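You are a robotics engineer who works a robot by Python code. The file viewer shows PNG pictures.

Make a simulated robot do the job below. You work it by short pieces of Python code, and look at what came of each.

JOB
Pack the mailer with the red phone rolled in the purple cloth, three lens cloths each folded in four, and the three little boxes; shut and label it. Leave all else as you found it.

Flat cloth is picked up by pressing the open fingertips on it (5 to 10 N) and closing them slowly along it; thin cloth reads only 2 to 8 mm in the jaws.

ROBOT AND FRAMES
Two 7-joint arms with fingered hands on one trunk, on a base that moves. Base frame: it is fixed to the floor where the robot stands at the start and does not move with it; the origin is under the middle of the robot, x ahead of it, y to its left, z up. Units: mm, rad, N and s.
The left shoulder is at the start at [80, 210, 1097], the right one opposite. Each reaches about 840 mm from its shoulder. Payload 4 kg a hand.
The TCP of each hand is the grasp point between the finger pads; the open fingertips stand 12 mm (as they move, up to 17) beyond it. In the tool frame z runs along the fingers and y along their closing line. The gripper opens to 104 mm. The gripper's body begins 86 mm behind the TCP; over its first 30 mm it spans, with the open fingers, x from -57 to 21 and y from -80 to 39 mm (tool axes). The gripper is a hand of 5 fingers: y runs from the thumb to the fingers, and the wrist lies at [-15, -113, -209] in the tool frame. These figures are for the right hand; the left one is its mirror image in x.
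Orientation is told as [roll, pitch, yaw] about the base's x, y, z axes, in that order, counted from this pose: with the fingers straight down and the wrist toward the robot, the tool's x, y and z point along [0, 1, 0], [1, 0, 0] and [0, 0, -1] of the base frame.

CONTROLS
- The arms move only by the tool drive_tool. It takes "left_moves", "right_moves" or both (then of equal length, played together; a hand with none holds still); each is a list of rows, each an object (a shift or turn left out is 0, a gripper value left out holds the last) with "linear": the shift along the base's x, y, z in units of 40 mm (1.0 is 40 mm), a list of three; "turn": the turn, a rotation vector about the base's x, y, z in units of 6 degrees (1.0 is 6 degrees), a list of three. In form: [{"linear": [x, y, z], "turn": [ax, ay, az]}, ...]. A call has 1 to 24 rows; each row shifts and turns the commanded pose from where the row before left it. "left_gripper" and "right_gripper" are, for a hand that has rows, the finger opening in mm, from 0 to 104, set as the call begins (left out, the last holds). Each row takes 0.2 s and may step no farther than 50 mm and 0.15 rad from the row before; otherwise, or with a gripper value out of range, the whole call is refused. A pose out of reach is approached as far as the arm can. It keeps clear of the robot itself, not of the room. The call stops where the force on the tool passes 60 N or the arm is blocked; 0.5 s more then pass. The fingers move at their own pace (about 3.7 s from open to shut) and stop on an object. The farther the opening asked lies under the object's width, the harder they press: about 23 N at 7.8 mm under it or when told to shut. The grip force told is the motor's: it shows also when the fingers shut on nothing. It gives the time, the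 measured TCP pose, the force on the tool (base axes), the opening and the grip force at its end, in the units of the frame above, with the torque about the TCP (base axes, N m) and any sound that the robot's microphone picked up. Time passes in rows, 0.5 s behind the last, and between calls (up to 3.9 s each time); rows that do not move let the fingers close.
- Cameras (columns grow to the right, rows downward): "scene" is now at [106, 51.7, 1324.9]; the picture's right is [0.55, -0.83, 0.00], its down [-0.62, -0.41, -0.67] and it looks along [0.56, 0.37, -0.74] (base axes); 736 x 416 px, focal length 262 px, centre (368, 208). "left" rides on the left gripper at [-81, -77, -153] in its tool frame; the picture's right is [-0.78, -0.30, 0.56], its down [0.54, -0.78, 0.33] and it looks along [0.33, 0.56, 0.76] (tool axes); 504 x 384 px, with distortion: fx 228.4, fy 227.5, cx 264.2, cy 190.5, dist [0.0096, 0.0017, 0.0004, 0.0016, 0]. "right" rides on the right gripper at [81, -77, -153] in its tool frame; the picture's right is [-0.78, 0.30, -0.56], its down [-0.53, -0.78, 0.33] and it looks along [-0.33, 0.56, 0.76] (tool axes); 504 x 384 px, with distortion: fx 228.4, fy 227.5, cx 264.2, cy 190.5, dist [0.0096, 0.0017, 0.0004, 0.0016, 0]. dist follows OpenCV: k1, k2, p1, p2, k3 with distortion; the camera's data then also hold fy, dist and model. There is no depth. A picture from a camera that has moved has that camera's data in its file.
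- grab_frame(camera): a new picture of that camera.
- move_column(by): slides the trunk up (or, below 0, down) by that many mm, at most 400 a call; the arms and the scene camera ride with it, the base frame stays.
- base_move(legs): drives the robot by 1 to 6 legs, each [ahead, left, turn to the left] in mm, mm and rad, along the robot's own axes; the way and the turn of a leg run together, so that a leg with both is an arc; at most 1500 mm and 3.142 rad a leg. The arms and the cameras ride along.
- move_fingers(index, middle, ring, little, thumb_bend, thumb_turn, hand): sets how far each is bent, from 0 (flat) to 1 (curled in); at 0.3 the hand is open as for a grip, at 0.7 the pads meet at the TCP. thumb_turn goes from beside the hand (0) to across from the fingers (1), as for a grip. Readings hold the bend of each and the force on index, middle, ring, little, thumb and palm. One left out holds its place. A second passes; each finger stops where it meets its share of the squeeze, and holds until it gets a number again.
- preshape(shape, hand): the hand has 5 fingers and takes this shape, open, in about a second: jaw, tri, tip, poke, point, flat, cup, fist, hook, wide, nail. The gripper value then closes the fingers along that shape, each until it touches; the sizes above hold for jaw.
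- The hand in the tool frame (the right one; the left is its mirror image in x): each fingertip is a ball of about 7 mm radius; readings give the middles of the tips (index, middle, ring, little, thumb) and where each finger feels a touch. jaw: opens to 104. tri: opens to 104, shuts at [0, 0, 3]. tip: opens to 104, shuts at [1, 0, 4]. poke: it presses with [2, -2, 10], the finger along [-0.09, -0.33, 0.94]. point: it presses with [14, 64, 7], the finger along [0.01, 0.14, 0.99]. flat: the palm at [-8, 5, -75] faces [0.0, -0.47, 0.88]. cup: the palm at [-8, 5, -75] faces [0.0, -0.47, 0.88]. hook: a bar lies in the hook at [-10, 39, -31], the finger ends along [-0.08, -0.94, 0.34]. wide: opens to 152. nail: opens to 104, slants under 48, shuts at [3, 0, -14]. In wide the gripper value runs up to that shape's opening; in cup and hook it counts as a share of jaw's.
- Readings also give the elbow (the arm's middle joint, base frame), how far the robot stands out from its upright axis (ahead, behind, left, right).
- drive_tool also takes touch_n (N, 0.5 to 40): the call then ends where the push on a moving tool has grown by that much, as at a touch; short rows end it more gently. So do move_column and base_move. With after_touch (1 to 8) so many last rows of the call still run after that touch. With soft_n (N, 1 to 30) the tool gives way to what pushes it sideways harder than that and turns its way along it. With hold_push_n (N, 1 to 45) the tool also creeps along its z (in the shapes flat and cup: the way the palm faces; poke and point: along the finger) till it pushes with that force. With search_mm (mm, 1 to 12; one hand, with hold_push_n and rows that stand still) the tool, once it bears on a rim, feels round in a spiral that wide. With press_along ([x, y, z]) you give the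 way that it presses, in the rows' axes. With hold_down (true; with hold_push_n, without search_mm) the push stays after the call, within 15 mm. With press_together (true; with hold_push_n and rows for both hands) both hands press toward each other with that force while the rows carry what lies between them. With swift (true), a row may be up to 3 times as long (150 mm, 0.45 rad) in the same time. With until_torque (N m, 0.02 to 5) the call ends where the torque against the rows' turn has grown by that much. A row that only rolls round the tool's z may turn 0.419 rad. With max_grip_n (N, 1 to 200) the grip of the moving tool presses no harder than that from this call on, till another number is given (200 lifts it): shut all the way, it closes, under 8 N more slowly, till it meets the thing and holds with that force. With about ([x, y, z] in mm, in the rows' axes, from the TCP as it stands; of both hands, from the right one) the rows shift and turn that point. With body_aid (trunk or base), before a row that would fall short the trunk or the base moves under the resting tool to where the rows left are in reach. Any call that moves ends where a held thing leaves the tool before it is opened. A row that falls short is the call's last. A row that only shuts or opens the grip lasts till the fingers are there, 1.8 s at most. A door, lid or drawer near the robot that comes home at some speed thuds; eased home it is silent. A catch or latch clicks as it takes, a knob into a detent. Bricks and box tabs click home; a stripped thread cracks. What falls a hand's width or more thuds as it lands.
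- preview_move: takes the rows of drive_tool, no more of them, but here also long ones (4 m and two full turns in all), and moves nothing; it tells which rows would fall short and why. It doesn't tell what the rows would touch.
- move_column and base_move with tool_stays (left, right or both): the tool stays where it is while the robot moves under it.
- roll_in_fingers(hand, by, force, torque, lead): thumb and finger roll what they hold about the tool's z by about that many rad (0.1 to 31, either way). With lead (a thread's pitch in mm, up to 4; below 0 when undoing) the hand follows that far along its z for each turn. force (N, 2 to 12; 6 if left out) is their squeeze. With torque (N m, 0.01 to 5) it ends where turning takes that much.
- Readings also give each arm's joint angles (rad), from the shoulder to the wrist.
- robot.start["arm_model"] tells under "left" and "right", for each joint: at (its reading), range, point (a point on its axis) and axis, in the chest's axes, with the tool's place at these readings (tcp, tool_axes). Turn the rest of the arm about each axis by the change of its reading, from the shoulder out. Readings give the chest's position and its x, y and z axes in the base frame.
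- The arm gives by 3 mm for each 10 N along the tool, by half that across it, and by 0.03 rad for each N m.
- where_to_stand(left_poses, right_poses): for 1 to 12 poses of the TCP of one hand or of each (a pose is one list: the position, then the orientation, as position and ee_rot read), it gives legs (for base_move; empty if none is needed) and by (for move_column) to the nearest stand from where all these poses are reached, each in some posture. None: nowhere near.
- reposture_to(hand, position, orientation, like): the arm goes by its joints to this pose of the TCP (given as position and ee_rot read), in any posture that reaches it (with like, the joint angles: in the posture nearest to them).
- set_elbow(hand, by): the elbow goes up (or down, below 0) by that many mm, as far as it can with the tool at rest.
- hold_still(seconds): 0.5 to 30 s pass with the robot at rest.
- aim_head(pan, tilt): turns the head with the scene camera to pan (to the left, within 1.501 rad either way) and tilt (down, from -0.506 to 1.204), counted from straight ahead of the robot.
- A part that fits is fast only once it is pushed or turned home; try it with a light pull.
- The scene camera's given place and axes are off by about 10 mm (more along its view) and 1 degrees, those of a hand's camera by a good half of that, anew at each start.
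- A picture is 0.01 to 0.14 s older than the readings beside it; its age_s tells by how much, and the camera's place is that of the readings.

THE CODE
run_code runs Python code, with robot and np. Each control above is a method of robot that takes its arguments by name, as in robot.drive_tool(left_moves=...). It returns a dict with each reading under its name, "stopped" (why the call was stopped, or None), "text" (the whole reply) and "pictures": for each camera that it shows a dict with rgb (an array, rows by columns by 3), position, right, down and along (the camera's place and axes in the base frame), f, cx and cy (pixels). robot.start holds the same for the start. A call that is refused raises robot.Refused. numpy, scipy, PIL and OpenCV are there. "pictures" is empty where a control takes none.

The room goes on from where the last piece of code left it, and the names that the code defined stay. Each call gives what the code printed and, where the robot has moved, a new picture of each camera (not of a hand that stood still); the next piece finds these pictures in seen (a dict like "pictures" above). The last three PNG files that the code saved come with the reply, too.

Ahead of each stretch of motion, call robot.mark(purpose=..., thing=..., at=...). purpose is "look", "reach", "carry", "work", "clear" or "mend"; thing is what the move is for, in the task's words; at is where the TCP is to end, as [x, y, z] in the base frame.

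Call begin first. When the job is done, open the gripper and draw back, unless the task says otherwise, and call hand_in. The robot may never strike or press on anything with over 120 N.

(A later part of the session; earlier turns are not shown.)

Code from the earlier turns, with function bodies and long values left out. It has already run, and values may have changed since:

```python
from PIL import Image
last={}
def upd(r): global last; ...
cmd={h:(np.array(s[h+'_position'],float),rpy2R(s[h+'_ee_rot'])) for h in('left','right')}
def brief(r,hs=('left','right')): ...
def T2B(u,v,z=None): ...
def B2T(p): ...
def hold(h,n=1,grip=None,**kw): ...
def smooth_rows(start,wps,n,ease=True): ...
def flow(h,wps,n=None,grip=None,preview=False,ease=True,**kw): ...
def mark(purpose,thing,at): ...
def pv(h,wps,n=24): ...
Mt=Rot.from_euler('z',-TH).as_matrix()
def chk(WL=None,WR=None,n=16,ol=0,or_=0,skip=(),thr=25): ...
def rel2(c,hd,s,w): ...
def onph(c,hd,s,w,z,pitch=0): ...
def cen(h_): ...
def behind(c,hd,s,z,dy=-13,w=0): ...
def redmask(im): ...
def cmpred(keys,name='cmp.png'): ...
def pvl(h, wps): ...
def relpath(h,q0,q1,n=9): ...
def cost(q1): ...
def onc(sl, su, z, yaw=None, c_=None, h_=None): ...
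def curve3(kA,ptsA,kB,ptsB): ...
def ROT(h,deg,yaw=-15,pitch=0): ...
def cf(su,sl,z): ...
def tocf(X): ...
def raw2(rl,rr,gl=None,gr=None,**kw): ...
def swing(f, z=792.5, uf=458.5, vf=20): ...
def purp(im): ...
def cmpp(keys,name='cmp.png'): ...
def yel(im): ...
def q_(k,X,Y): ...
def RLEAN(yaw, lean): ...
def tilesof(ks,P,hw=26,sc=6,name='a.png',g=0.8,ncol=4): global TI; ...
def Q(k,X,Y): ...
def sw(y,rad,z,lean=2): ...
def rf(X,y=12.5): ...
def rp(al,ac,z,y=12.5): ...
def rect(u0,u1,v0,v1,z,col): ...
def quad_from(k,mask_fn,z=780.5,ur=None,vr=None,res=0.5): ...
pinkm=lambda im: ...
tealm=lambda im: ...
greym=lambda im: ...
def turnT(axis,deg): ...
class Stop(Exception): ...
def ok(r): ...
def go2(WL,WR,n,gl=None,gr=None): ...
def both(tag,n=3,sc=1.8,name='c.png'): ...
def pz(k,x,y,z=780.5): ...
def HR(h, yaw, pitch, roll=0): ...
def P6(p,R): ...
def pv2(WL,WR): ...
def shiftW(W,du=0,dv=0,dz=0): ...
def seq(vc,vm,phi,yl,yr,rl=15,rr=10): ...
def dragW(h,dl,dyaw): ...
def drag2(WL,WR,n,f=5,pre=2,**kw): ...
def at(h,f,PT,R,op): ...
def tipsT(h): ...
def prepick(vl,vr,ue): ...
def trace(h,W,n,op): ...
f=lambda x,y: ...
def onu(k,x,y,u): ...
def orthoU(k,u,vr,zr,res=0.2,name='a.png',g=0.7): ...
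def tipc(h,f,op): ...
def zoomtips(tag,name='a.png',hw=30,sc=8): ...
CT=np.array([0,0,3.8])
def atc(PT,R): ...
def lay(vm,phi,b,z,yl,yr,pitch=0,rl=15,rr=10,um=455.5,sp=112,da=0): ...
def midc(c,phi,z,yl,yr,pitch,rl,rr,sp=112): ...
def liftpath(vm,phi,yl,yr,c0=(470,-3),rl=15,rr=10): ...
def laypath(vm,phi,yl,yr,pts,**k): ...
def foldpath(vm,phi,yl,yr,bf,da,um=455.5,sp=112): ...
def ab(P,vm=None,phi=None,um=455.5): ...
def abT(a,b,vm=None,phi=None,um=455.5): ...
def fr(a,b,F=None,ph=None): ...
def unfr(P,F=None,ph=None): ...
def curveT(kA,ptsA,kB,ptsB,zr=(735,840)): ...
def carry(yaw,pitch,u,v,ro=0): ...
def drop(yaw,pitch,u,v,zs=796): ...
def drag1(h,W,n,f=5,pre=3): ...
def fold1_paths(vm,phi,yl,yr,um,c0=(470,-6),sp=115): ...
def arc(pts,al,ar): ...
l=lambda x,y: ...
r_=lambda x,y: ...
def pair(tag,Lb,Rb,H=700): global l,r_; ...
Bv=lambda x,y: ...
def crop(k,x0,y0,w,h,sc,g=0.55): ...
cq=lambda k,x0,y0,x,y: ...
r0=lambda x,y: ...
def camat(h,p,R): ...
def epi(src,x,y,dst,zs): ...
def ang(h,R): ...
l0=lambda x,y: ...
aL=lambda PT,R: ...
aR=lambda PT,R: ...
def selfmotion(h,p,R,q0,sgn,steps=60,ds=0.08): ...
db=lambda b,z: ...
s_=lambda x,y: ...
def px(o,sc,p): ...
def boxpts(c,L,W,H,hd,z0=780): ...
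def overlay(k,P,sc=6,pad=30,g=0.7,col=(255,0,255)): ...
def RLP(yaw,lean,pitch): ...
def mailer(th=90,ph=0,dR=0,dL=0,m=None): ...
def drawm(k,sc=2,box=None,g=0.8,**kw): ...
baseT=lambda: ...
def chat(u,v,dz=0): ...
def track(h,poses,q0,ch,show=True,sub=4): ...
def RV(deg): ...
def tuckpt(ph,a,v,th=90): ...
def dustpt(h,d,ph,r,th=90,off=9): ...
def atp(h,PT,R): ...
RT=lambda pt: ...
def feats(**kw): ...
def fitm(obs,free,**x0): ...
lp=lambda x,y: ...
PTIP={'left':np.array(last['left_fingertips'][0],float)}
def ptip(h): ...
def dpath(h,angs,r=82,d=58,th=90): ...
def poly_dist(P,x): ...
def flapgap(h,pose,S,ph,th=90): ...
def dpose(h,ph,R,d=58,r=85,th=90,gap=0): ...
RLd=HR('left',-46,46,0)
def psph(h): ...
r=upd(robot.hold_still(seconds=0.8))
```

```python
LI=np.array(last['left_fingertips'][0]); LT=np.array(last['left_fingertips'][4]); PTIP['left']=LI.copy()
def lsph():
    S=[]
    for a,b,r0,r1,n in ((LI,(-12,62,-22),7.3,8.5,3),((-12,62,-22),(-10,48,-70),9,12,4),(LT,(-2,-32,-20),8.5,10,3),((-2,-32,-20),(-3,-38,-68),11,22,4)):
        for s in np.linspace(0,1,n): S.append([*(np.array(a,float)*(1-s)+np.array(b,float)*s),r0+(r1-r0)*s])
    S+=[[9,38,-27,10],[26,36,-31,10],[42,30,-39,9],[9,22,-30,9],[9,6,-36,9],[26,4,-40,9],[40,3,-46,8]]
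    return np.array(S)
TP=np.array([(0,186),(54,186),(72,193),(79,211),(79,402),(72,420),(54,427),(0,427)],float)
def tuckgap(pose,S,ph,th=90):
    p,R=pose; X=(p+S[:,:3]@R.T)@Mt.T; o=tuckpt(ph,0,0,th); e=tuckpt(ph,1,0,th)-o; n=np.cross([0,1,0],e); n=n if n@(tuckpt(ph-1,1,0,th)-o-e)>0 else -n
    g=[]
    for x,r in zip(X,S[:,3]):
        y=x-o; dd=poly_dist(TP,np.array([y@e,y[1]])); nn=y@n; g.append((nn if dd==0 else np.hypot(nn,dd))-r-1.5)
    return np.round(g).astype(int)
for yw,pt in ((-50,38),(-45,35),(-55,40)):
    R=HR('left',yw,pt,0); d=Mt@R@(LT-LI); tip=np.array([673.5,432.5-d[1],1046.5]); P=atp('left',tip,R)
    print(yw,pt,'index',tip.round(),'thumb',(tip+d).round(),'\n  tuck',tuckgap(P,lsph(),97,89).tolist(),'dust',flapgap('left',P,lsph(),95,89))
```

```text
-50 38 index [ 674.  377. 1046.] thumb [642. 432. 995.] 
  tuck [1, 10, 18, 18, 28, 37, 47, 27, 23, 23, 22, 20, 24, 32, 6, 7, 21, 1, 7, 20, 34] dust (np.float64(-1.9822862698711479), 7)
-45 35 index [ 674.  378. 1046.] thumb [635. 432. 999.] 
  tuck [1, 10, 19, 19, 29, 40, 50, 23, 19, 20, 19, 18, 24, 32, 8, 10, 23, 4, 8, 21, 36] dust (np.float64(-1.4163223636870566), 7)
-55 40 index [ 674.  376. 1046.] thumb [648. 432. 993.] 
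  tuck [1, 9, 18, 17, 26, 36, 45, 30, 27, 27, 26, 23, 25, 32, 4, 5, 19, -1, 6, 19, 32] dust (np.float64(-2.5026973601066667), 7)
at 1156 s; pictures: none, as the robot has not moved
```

```python
RLc=HR('left',-45,37,0); dLT=Mt@RLc@(LT-LI); print(dLT)
W=[atp('left',(612,482,1005),HR('left',-46,42,0)),atp('left',(660,470,1050),RLc)]
if flow('left',W,6,preview=True):
    r=ok(flow('left',W,6)); print(tipsT('left'),last['left_fingertips'])
both(311)
Image.fromarray(np.hstack([drawm('S311',3,(230,100,530,340),ph=97,th=89,dL=40),drawm('L311',1.875,ph=97,th=89,dL=40)])).save('a.png')
```

```text
[-37.1  53.2 -50. ]
6 rows, max step 24 mm 0.038 rad: every row is in reach
t 1157.4 stopped: None
left pos [576.1, 581.1, 1013.3] rot [0.0, -0.646, -0.677] F [0.8, -0.1, -0.3] T [-0.05, 0.06, 0.09] open 84.6 grip 0.0 ff [0.1, 0.0, 0.0, 0.0, 0.0, 0.0] elb [120.0, 718.0, 1062.0]
  > left joints allow a turn about the tool's z of: [1.047, -5.411]
   T: [ 636.4  514.4 1013.3] q [-1.417, -0.709, 1.504, 1.782, 1.787, -0.846, -1.141]
(array([ 661.2,  469.4, 1050. ]), array([618. , 533. , 989.4])) [[-14.2, 61.5, 0.4], [10.2, -7.7, -58.1], [25.1, -10.1, -62.1], [37.2, -9.0, -66.8], [0.1, -35.3, 3.3]]
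at 1157 s; pictures: scene, left, c.png, a.png
```

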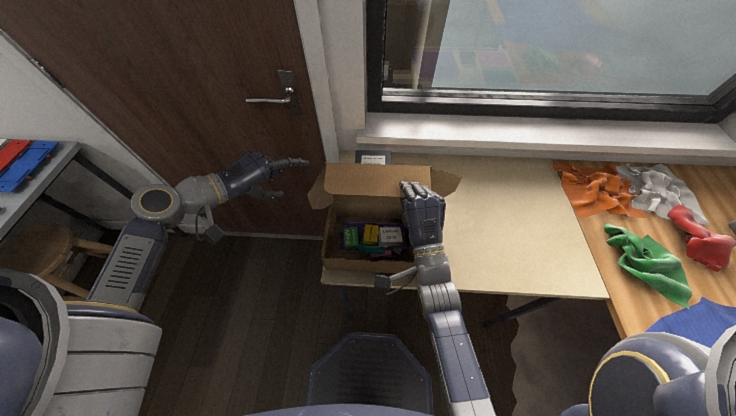

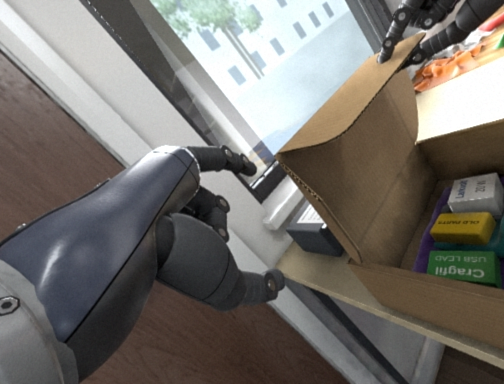

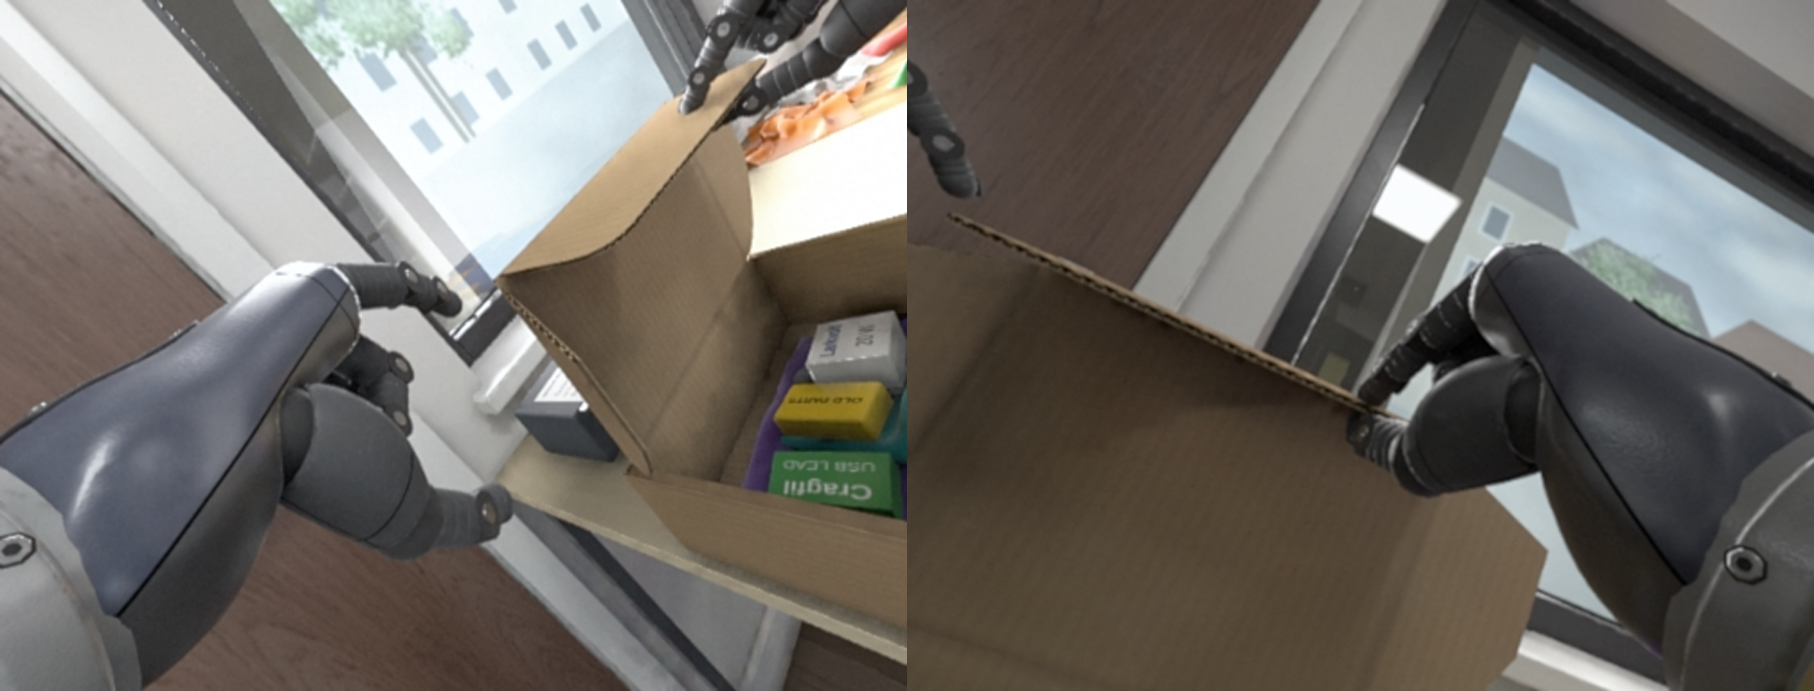

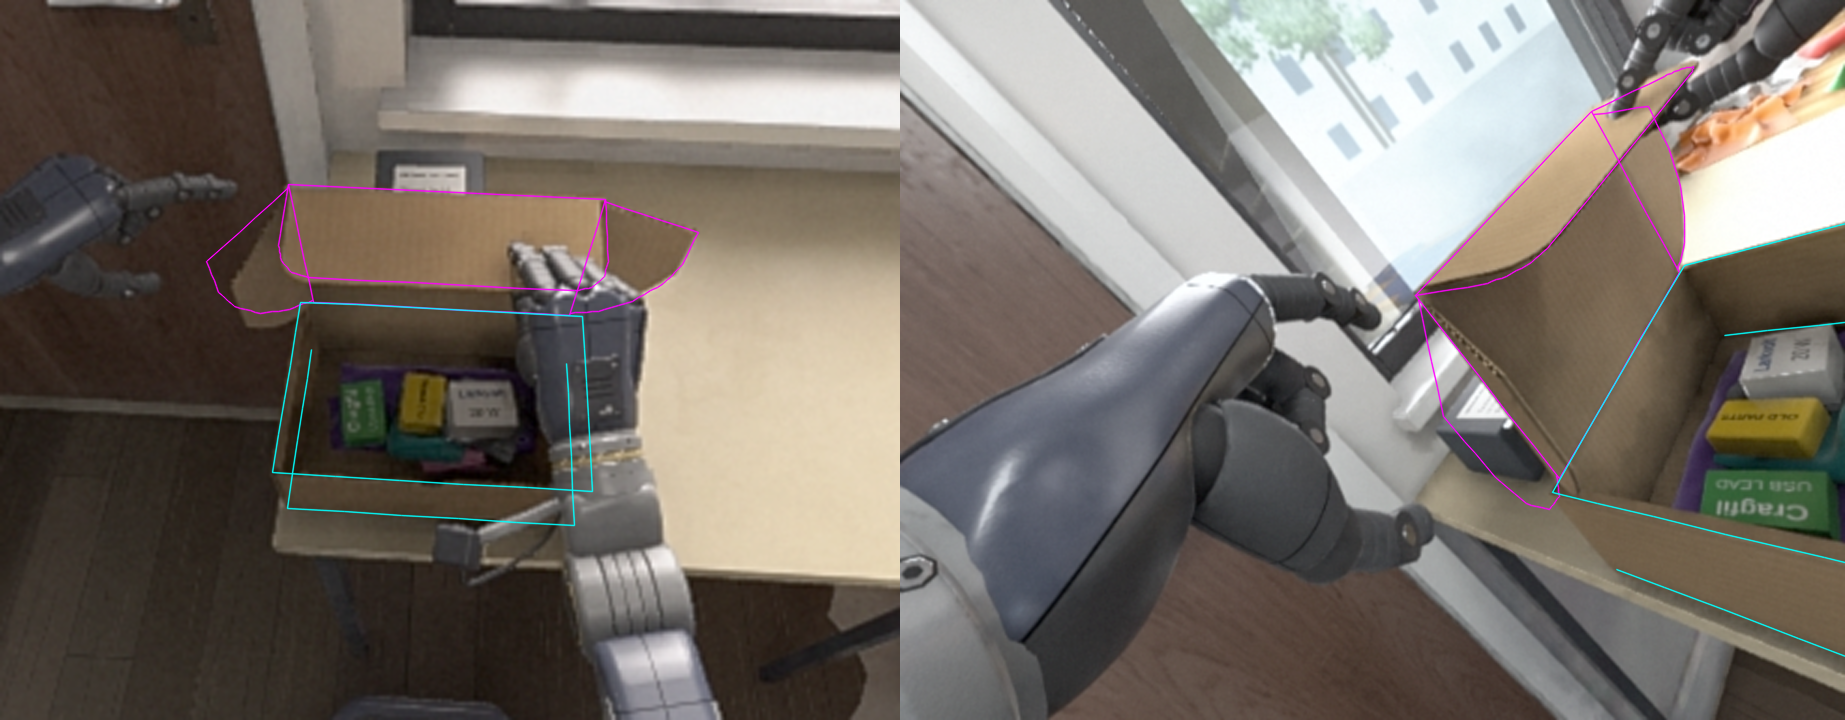

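```python
LT=np.array([0.1,-35.8,3.3])
def lsph():
    S=[]
    for a,b,r0,r1,n in ((LI,(-12,62,-22),7.3,8.5,3),((-12,62,-22),(-10,48,-70),9,12,4),(LT,(0,-45,-20),8.5,10,3),((0,-45,-20),(-3,-38,-68),11,22,4)):
        for s in np.linspace(0,1,n): S.append([*(np.array(a,float)*(1-s)+np.array(b,float)*s),r0+(r1-r0)*s])
    S+=[[9,38,-27,10],[26,36,-31,10],[42,30,-39,9],[9,22,-30,9],[9,6,-36,9],[26,4,-40,9],[40,3,-46,8]]
    return np.array(S)
for yw,pt in ((-45,37),(-45,32),(-48,30)):
    R=HR('left',yw,pt,0); d=Mt@R@(LT-LI); tip=np.array([673.5,432.5-d[1],1046.5]); P=atp('left',tip,R)
    print(yw,pt,'index',tip.round(),'thumb',(tip+d).round(),'\n  tuck',tuckgap(P,lsph(),96,89).tolist(),'dust',flapgap('left',P,lsph(),95,89))
RLc=HR('left',-45,32,0); dLT=Mt@RLc@(LT-LI)
TH_=[(634,500,1000),(638,470,1002),(630,445,1002),(673+dLT[0],433,1054+dLT[2])]
W=[atp('left',np.array(t)-dLT,RLc) for t in TH_]
print([B2T(w[0]+RLc@LI) for w in W]); flow('left',W,8,preview=True); chk(W,None,8,0,2,skip=('lid','dustL'))
print([int(tuckgap(x,lsph(),96,89).min()) for x in smooth_rows(cmd['left'],W,8)[2]])
```

```text
-45 37 index [ 674.  369. 1046.] thumb [630. 432. 986.] 
  tuck [1, 10, 18, 18, 28, 38, 48, 36, 31, 28, 27, 19, 18, 22, 7, 8, 16, 2, 0, 12, 26] dust (np.float64(-0.9348839665175657), 7)
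-45 32 index [ 674.  365. 1046.] thumb [626. 432. 992.] 
  tuck [1, 10, 19, 19, 30, 41, 52, 29, 24, 22, 21, 15, 16, 23, 10, 11, 17, 6, 4, 12, 25] dust (np.float64(-0.6362044832963321), 7)
-48 30 index [ 674.  361. 1046.] thumb [629. 432. 995.] 
  tuck [1, 10, 20, 19, 30, 42, 53, 26, 21, 19, 18, 13, 15, 23, 11, 12, 17, 7, 6, 12, 24] dust (np.float64(-0.8463920498851483), 7)
[array([ 681.1,  432.6, 1054. ]), array([ 685.1,  402.6, 1056. ]), array([ 677.1,  377.6, 1056. ]), array([ 673. ,  365.6, 1054. ])]
8 rows, max step 17 mm 0.035 rad: every row is in reach
hand-hand min (128, 6, 0) row 8 | tcp dist [266, 247, 217, 184, 165]
   left {}
   right {}
[37, 30, 18, 8, 9, 10, 9, 9, 8]
at 1157 s; pictures: scene
```

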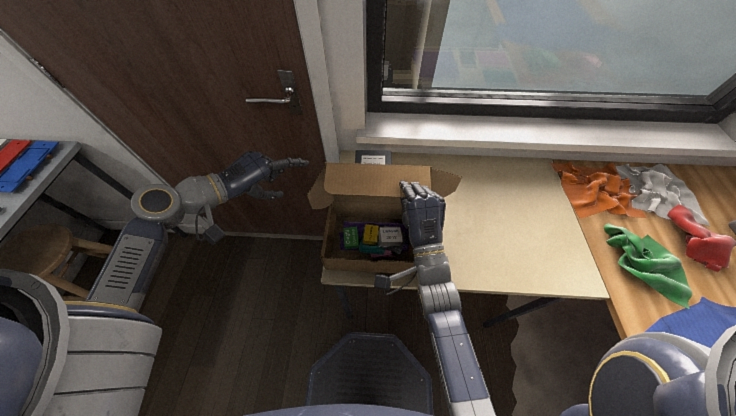

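```python
mark('work','mailer lid and left dust flap',W[-1][0])
r=ok(flow('left',W,8)); print(tipsT('left'),last['left_fingertips'],last['left_touch'])
both(312)
Image.fromarray(np.hstack([drawm('S312',3,(230,100,530,340),ph=96,th=89,dL=95),drawm('L312',1.875,ph=96,th=89,dL=95)])).save('a.png')
```

```text
t 1159.4 stopped: None
left pos [598.0, 481.5, 1022.2] rot [0.002, -0.557, -0.681] F [1.1, 0.7, -0.3] T [0.16, -0.14, -0.11] open 85.0 grip 0.7 ff [0.0, 0.1, 0.1, 0.1, 1.2, 0.0] elb [179.0, 746.0, 1077.0]
  > left joints allow a turn about the tool's z of: [0.349, -5.061]
   T: [ 647.2  413.  1022.2] q [-1.721, -0.771, 1.435, 1.93, 1.269, -0.606, -0.527]
(array([ 674. ,  365.7, 1054.3]), array([ 626.4,  434. , 1000.3])) [[-14.2, 61.5, 0.4], [10.2, -7.7, -58.1], [25.1, -10.1, -62.1], [37.2, -9.0, -66.8], [0.0, -36.7, 3.0]] [None, None, None, None, [-4.8, -32.2, 6.0]]
at 1159 s; pictures: scene, left, c.png, a.png
```

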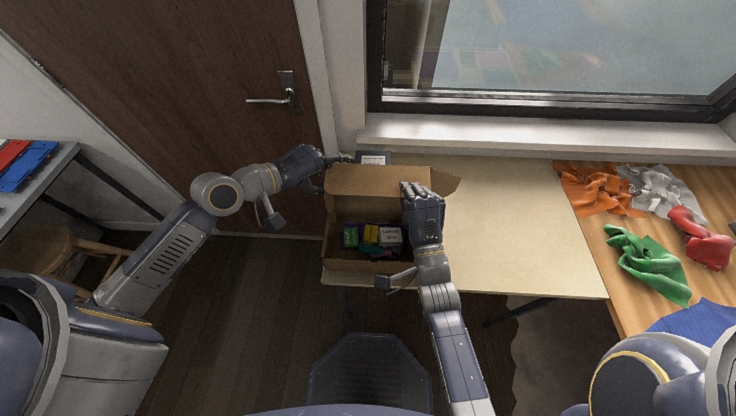

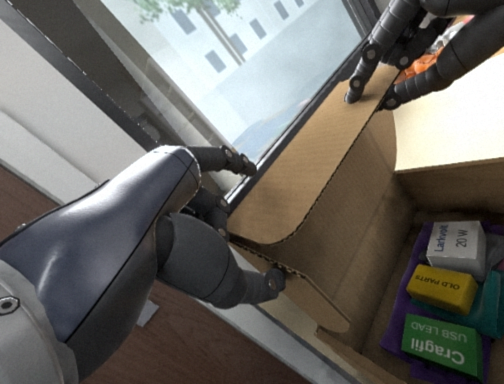

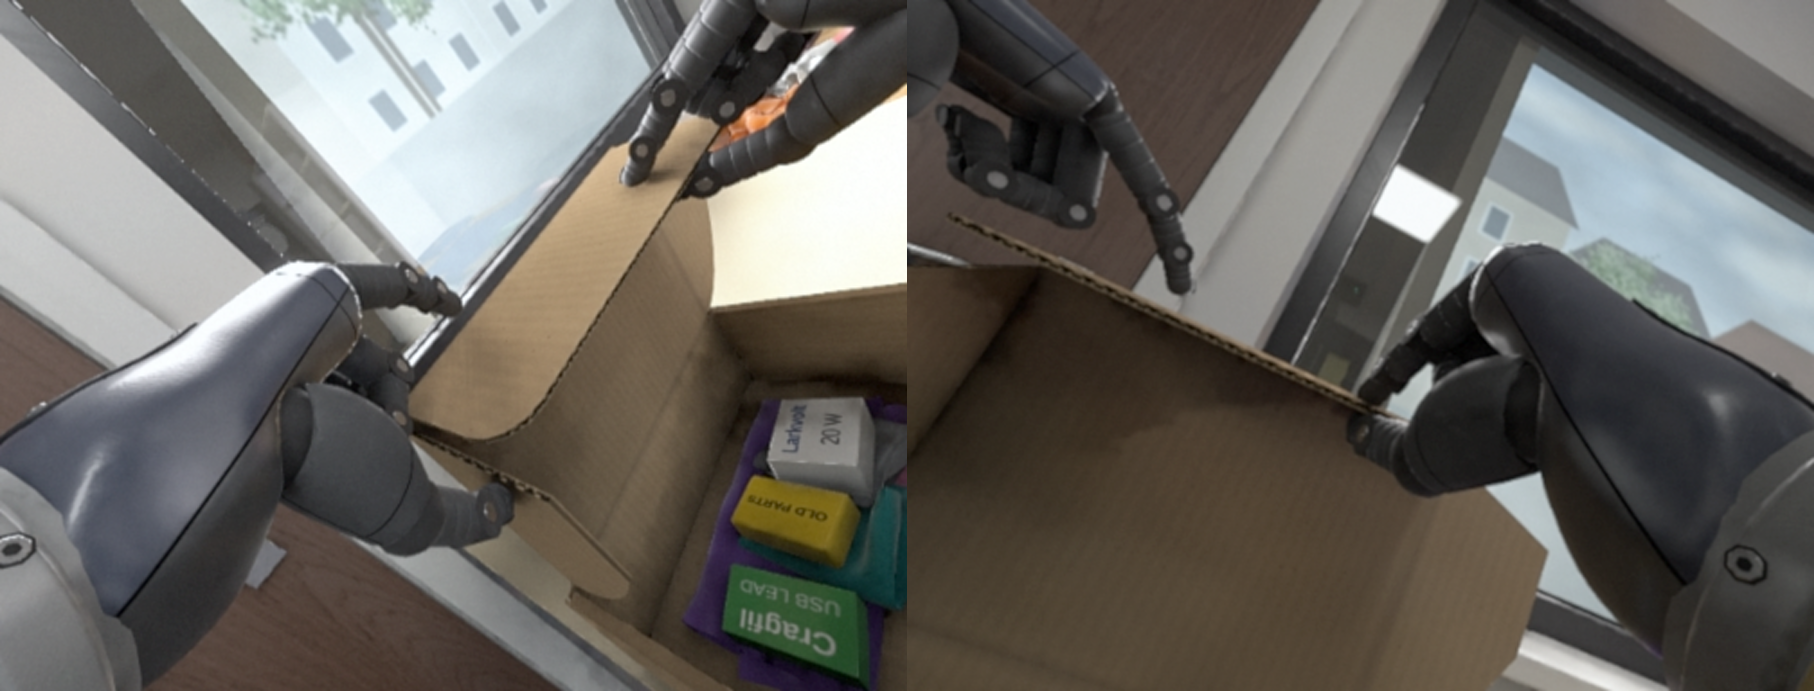

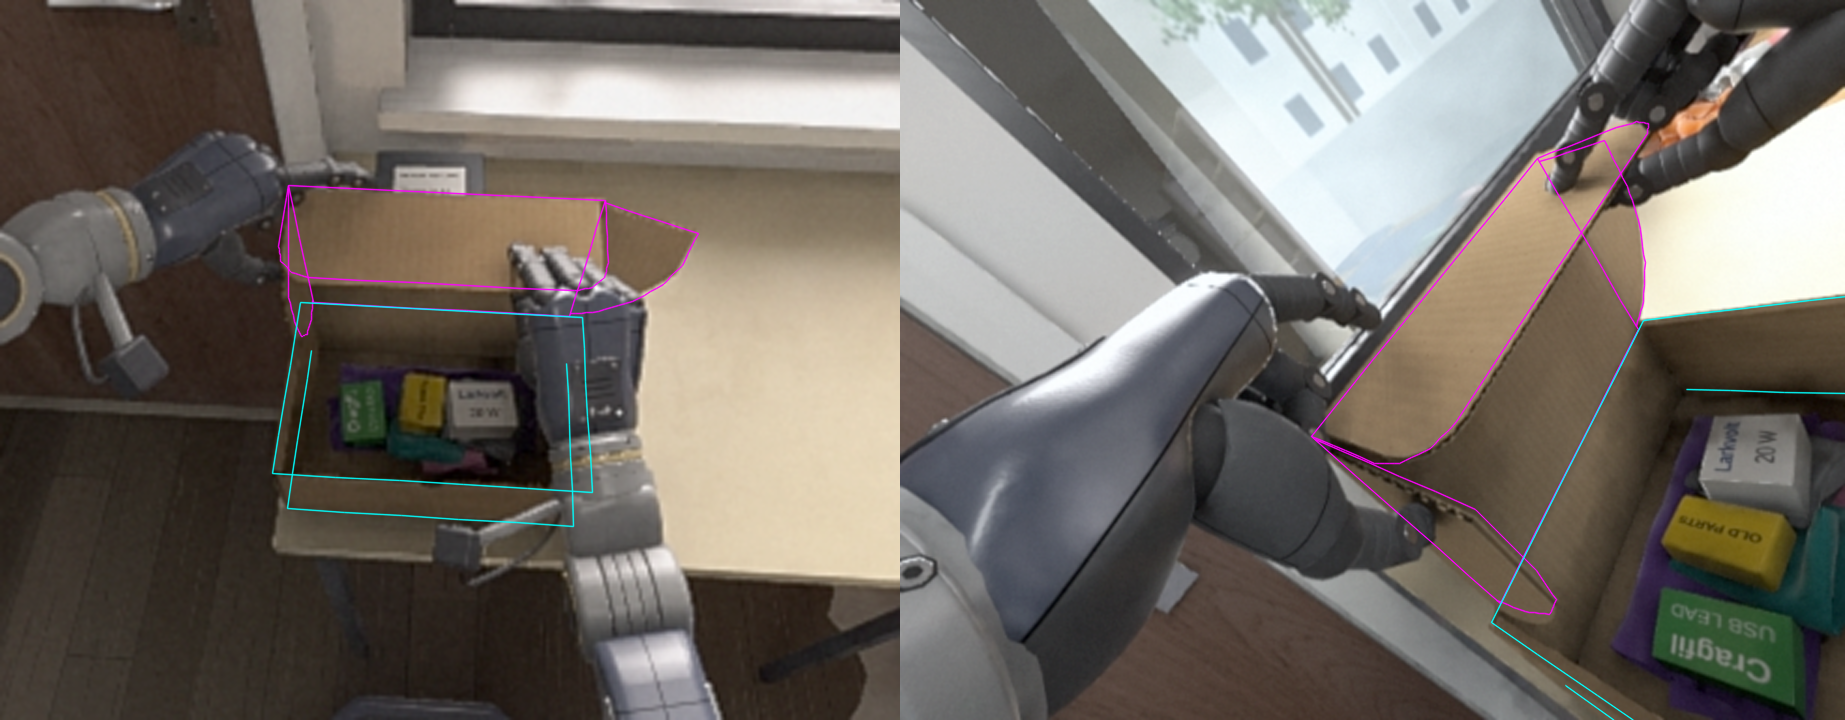

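```python
LT=np.array(last['left_fingertips'][4]); 
r=flow('left',[atp('left',(671,362.5,1041),RLc)],3,touch_n=10); brief(r,('right',)); print(tipsT('left'),last['left_fingertips'],last['left_touch'])
both(313)
Image.fromarray(np.hstack([drawm('S313',3,(230,100,530,340),ph=96,th=89,dL=95),drawm('L313',1.875,ph=96,th=89,dL=95)])).save('a.png')
```

```text
t 1160.5 stopped: None
left pos [596.0, 478.0, 1010.6] rot [0.0, -0.564, -0.677] F [0.0, 0.9, 4.0] T [0.14, -0.09, -0.01] open 86.0 grip 1.4 ff [2.4, 0.1, 0.0, 0.0, 0.8, 0.0] elb [174.0, 740.0, 1072.0]
  > left joints allow a turn about the tool's z of: [0.349, -5.061]
   T: [ 644.9  409.7 1010.6] q [-1.696, -0.747, 1.391, 1.915, 1.271, -0.578, -0.567]
t 1160.5 stopped: None
right pos [591.1, 314.7, 1031.8] rot [0.277, -1.255, 0.094] F [-0.6, -1.7, 9.1] T [-0.44, -0.15, 0.3] open 2.1 grip 7.9 ff [14.4, 0.0, 0.0, 0.0, 7.0, 0.0] elb [88.0, 148.0, 1032.0]
  > left joints allow a turn about the tool's z of: [0.349, -5.061]
(array([ 672.9,  362. , 1045.7]), array([625.5, 431.8, 988.7])) [[-13.8, 64.0, -1.0], [10.2, -7.7, -58.1], [25.1, -10.1, -62.1], [37.2, -9.0, -66.8], [1.9, -36.5, 2.8]] [[-13.9, 61.4, 3.3], None, None, None, [-2.7, -30.7, 5.8]]
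at 1161 s; pictures: scene, left, c.png, a.png
```

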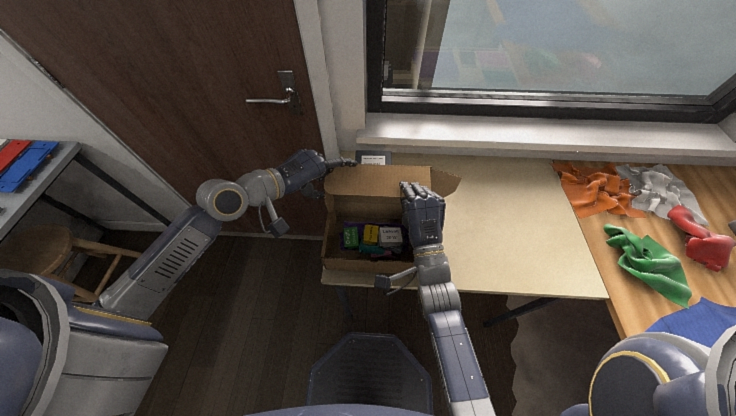

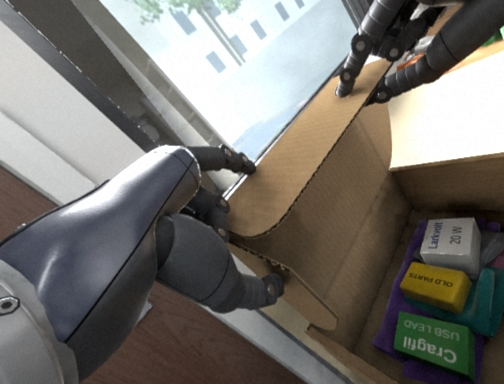

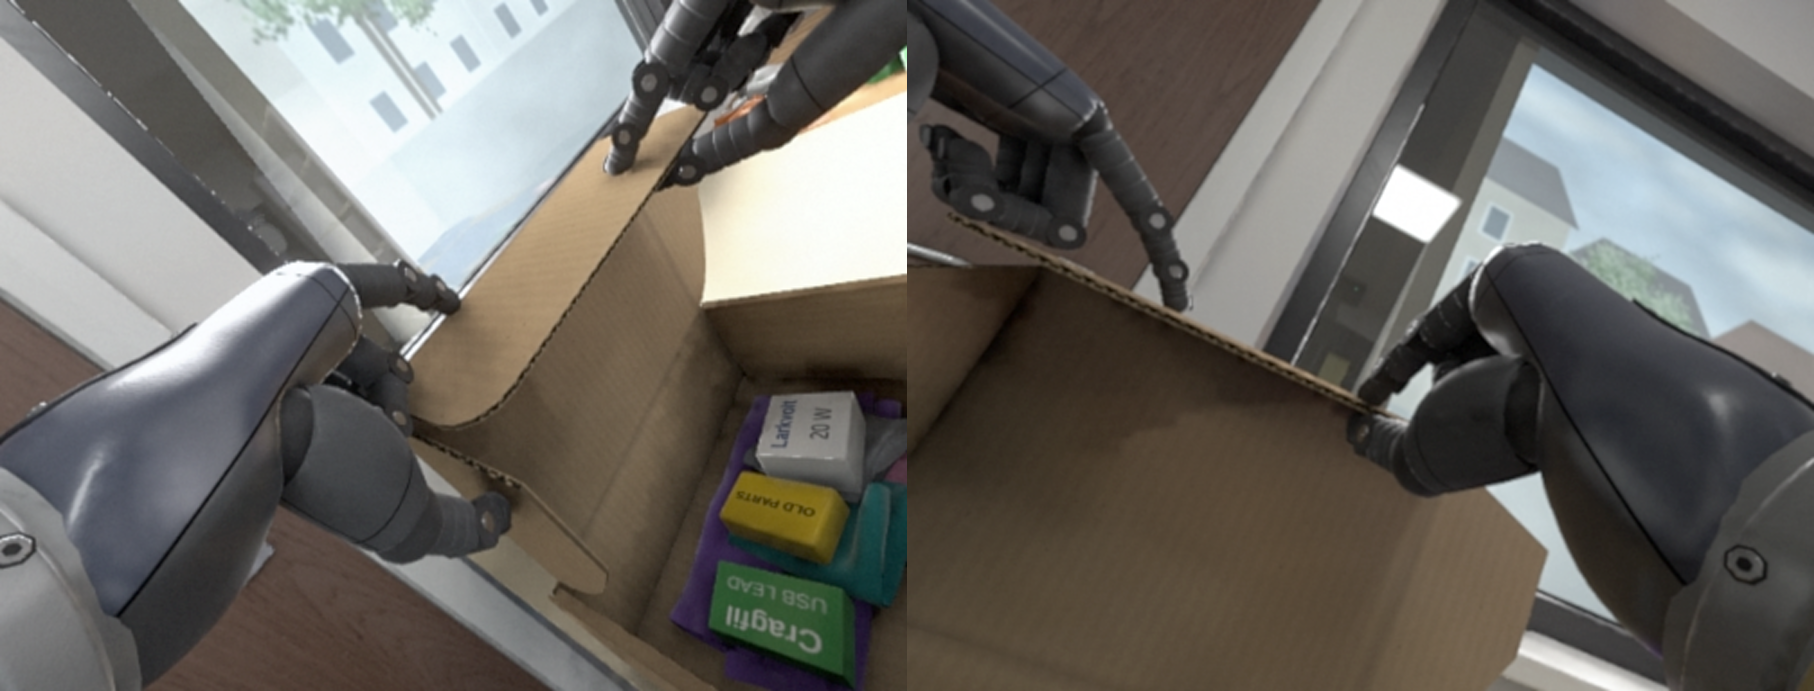

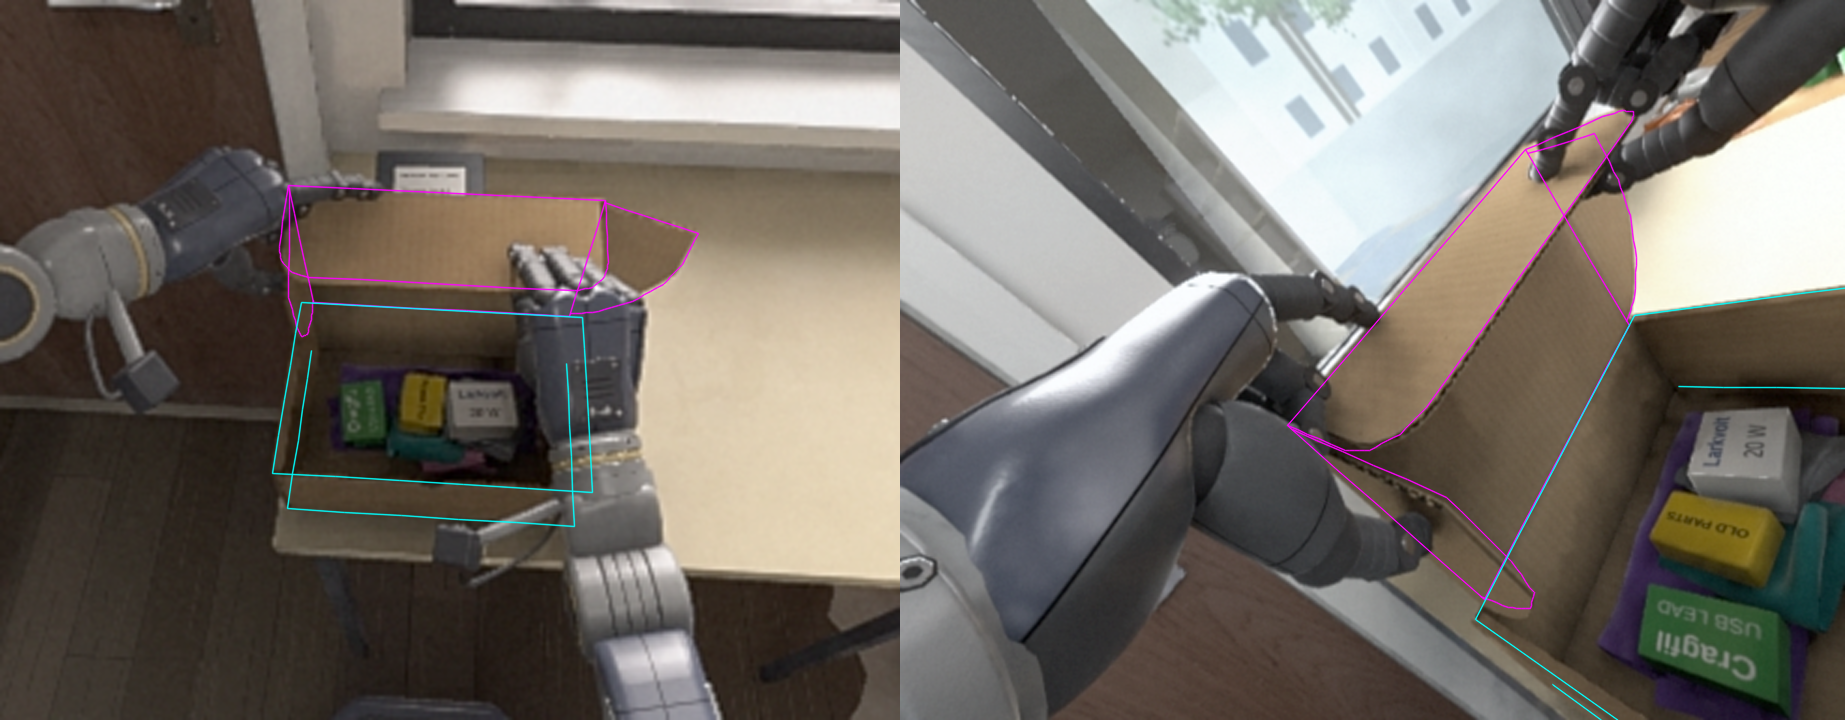

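```python
r=flow('left',[atp('left',(668.5,362.5,1032),RLc)],3); brief(r,('right',)); print(tipsT('left'),last['left_fingertips'],last['left_touch'])
both(314)
Image.fromarray(np.hstack([drawm('S314',3,(230,100,530,340),ph=96,th=89,dL=95),drawm('L314',1.875,ph=96,th=89,dL=95)])).save('a.png')
```

```text
t 1161.8 stopped: None
left pos [593.5, 478.2, 1007.0] rot [0.002, -0.574, -0.677] F [-0.2, 1.9, 13.6] T [0.15, -0.18, 0.08] open 86.7 grip 6.8 ff [5.1, 7.3, 0.0, 0.1, 1.2, 0.0] elb [169.0, 739.0, 1071.0]
  > left joints allow a turn about the tool's z of: [0.349, -5.061]
   T: [ 642.4  410.2 1007. ] q [-1.67, -0.738, 1.363, 1.911, 1.292, -0.557, -0.606]
t 1161.8 stopped: None
right pos [590.1, 314.7, 1030.5] rot [0.276, -1.253, 0.096] F [-1.5, -1.8, 6.2] T [-0.3, -0.11, 0.28] open 2.5 grip 8.3 ff [13.6, 0.1, 0.0, 0.0, 9.1, 0.0] elb [88.0, 149.0, 1032.0]
  > left joints allow a turn about the tool's z of: [0.349, -5.061]
(array([ 671. ,  361.5, 1044.8]), array([623.6, 429.2, 985.8])) [[-14.1, 66.4, -2.1], [10.2, -7.7, -58.1], [25.1, -10.1, -62.1], [37.2, -9.0, -66.8], [0.1, -33.9, 3.3]] [[-14.5, 63.7, 3.1], [10.4, 8.5, -28.0], None, None, [-3.5, -29.7, 7.4]]
at 1162 s; pictures: scene, left, c.png, a.png
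```

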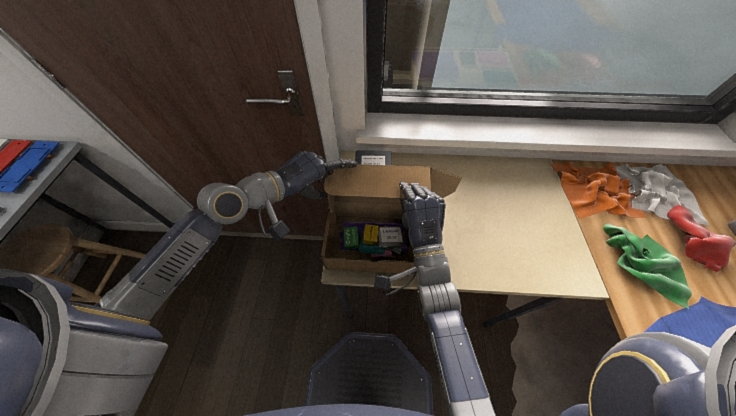

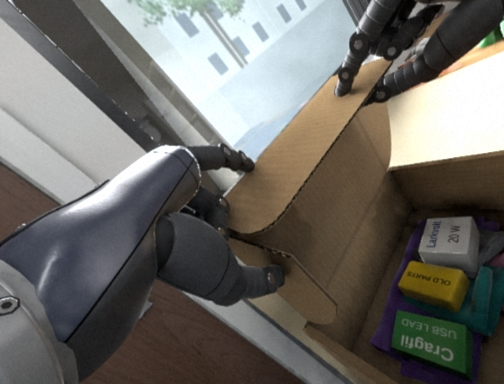

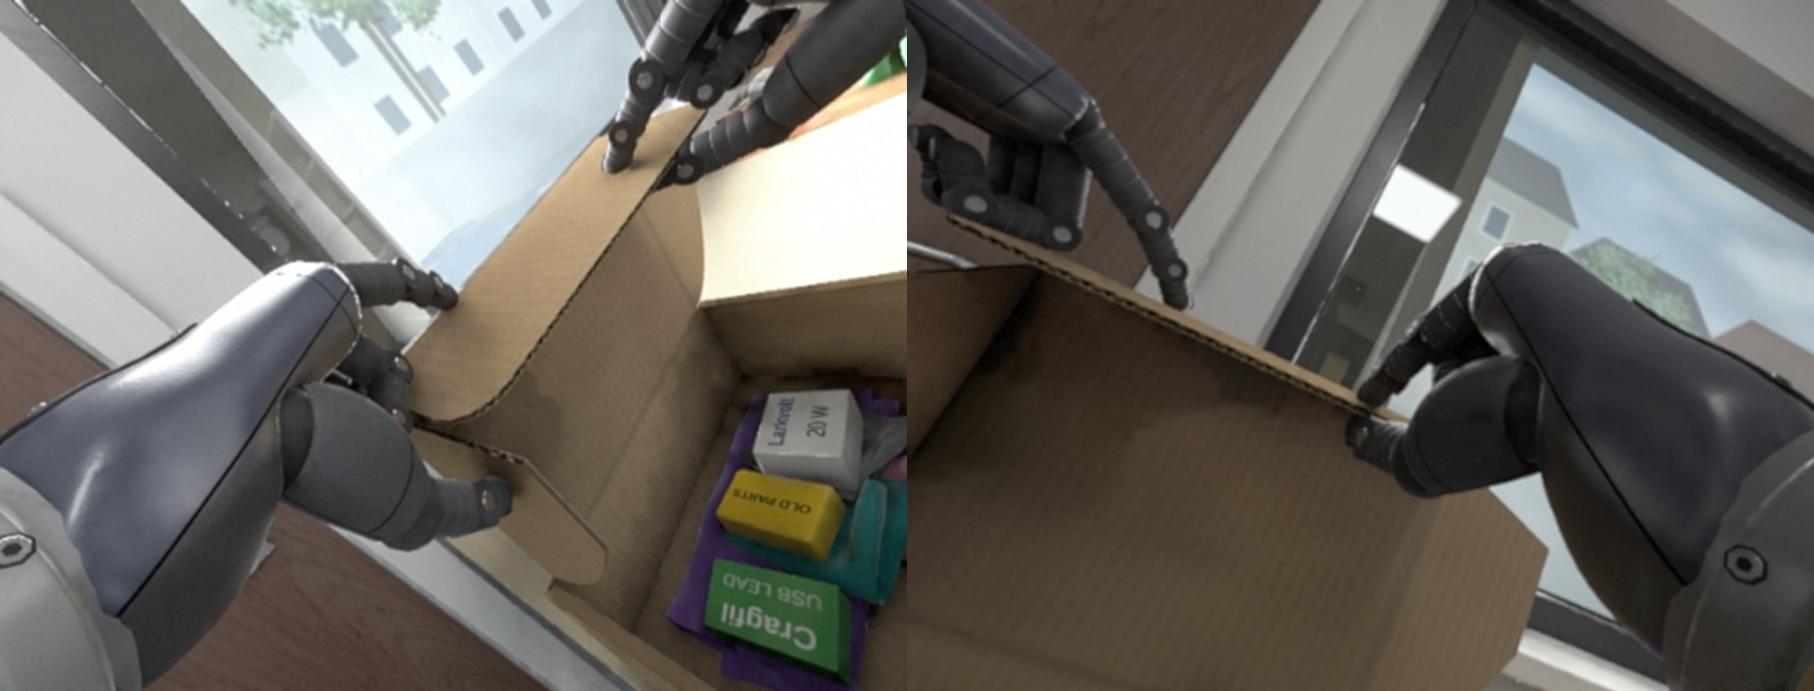

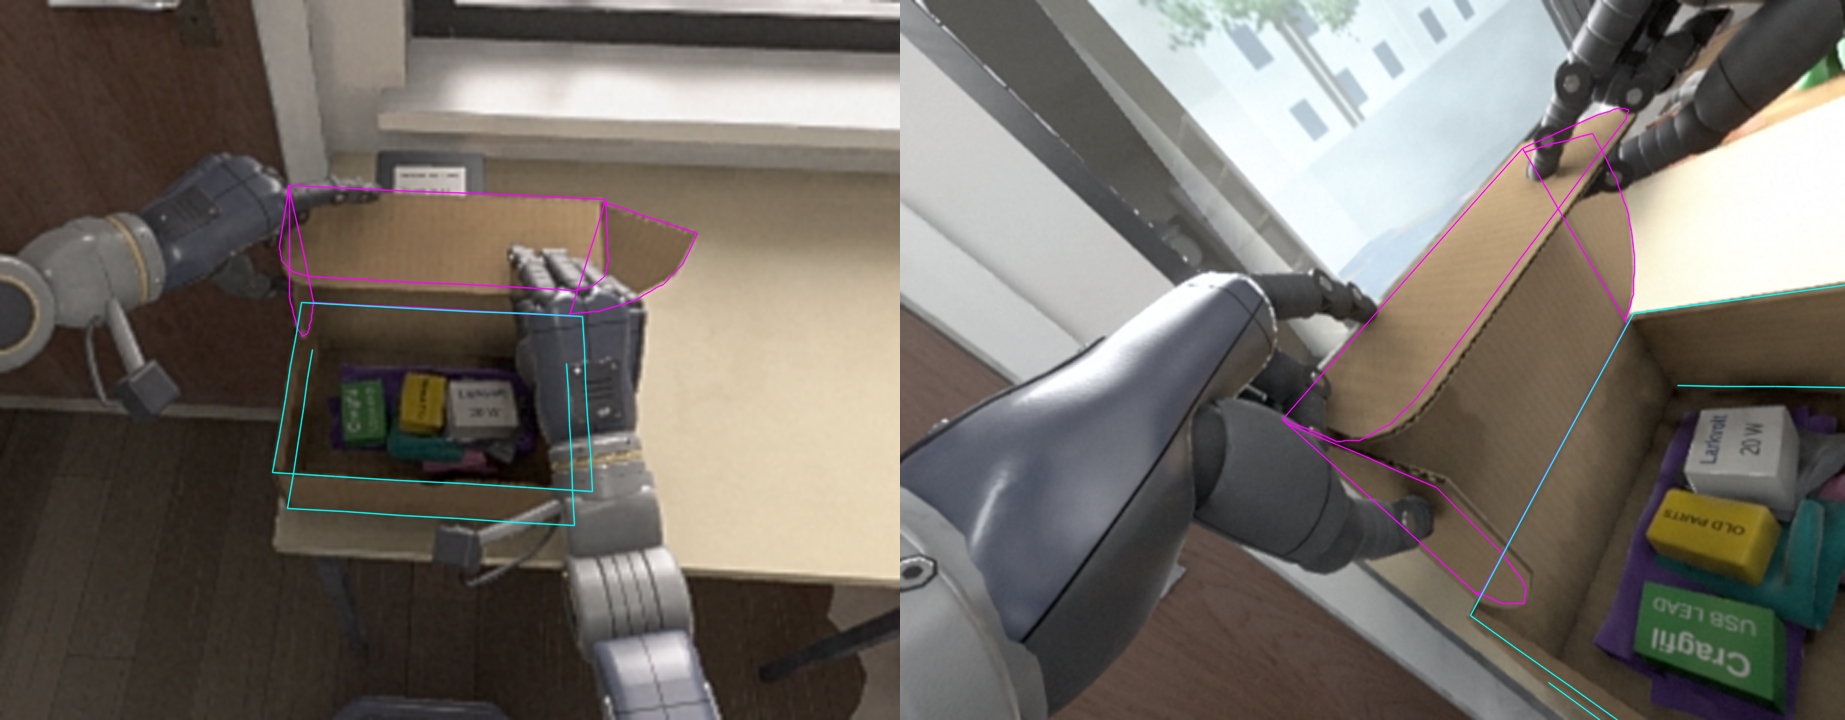

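```python
def rsph(op=0):
    g=op/2; S=[]
    for a,b,r0,r1,n in (((1,7+g,4),(9,32+g*.55,-27),7.3,10,5),((9,32+g*.55,-27),(10,45,-70),10,12,3),((0,-8-g,3),(0,-20-g*.8,-22),8.5,10,4),((0,-20-g*.8,-22),(3,-38,-68),11,22,4)):
        for s in np.linspace(0,1,n): S.append([*(np.array(a,float)*(1-s)+np.array(b,float)*s),r0+(r1-r0)*s])
    S+=[[-9,38,-27,10],[-26,36,-31,10],[-42,30,-39,9],[-9,22,-30,9],[-10,8,-36,9],[-26,4,-40,9],[-40,3,-46,8]]
    return np.array(S)
def rpose(ph,R,d=58,r=92,th=90,gap=0):
    S=rsph()
    for off in np.arange(90,-10,-1.):
        P=atc(dustpt('right',d,ph,r,th,off),R); g,i=flapgap('right',P,S,ph,th)
        if g<=gap: return P,off,i
RRd=HR('right',52,56,0); WRD={}
for ph in (0,15,30,45,60,75,88,98):
    P,off,i=rpose(ph,RRd,d=np.interp(ph,[0,25,60],[66,64,60]),th=89); WRD[ph]=P; print(ph,off,i,B2T(P[0]+RRd@CT),'tuck',tuckgap(P,rsph(),104,89).min())
c0=B2T(WRD[0][0]+RRd@CT); cur=cmd['right']; print(B2T(cur[0]))
WRA=[(cur[0]+T2B(-42,-6,4)-T2B(0,0,0),cur[1]),atc((590,150,1000),HR('right',25,62,10)),atc((655,72,970),HR('right',45,57,0)),atc(c0+[4,-26,0],RRd),atc(c0+[5,-1,0],RRd)]
flow('right',WRA,16,preview=True); print(pv('right',WRA+list(WRD.values())[1:]))
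PP=smooth_rows(cmd['right'],WRA,16)[2]
print([int(flapgap('right',x,rsph(20),0,89)[0]) for x in PP]); print([int(tuckgap(x,rsph(20),103,89).min()) for x in PP])
```

```text
0 24.0 10 [706.9 119.  962.4] tuck 64
15 22.0 4 [687.4 116.7 962.1] tuck 64
30 20.0 4 [668.5 120.1 961.7] tuck 59
45 18.0 4 [652.  128.6 961.4] tuck 50
60 16.0 4 [638.9 141.1 961.2] tuck 38
75 13.0 4 [628.3 156.9 961. ] tuck 26
88 12.0 0 [623.4 170.9 960.9] tuck 15
98 12.0 0 [621.8 181.5 960.9] tuck 8
[ 623.8  249.  1024.9]
16 rows, max step 30 mm 0.074 rad: every row is in reach
every row is in reach
[68, 84, 100, 94, 84, -195, -191, -167, -115, -70, 41, 31, 21, 12, 11, 9, 4]
[-25, 0, 16, 18, 12, 13, 30, 46, 61, 76, 88, 98, 101, 97, 88, 73, 63]
at 1162 s; pictures: scene
```

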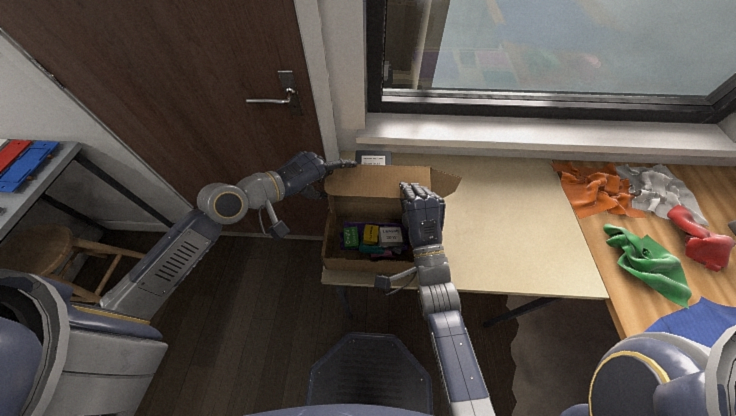

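```python
mark('clear','mailer tuck flap',WRA[0][0])
r=hold('right',2,grip=22); brief(r,('left',))
r=flow('right',[WRA[0]],3); brief(r,('left',)); print(tipsT('left'),last['left_touch'])
both(315)
Image.fromarray(np.hstack([drawm('S315',3,(230,100,530,340),ph=103,th=89,dL=97),drawm('L315',1.875,ph=103,th=89,dL=97)])).save('a.png')
```

```text
t 1165.0 stopped: None
right pos [591.2, 314.2, 1031.0] rot [0.267, -1.239, 0.105] F [-2.4, -0.3, 2.1] T [-0.4, 0.14, 0.21] open 23.8 grip 0.0 ff [0.0, 0.0, 0.0, 0.1, 0.0, 0.0] elb [88.0, 147.0, 1032.0]
  > right joints allow a turn about the tool's z of: [0.175, -2.618]
t 1165.0 stopped: None
left pos [593.4, 478.1, 1006.6] rot [0.0, -0.576, -0.677] F [-1.9, 2.4, 12.6] T [0.06, -0.25, 0.02] open 86.2 grip 5.9 ff [5.7, 5.0, 0.0, 0.0, 1.2, 0.1] elb [168.0, 738.0, 1071.0]
  > right joints allow a turn about the tool's z of: [0.175, -2.618]
t 1166.0 stopped: None
right pos [551.0, 305.2, 1028.9] rot [0.265, -1.239, 0.107] F [-1.6, 0.0, 1.5] T [-0.36, 0.09, 0.14] open 23.8 grip 0.0 ff [0.0, 0.1, 0.0, 0.1, 0.0, 0.1] elb [52.0, 144.0, 1056.0]
  > right joints allow a turn about the tool's z of: [0.175, -2.618]
   T: [ 581.2  242.9 1028.9] q [0.304, -0.618, -0.436, 1.833, -0.386, 0.628, 0.218]
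t 1166.0 stopped: None
left pos [593.3, 478.1, 1006.4] rot [0.0, -0.578, -0.677] F [-2.2, 2.5, 12.4] T [0.04, -0.29, 0.0] open 86.2 grip 5.8 ff [6.0, 4.8, 0.1, 0.0, 1.1, 0.0] elb [168.0, 738.0, 1071.0]
  > right joints allow a turn about the tool's z of: [0.175, -2.618]
(array([ 670.4,  361.7, 1044.3]), array([622.8, 427.8, 984.3])) [[-13.3, 64.5, 3.3], [9.8, 7.7, -28.0], None, None, [-4.8, -29.3, 7.1]]
at 1166 s; pictures: scene, right, c.png, a.png
```

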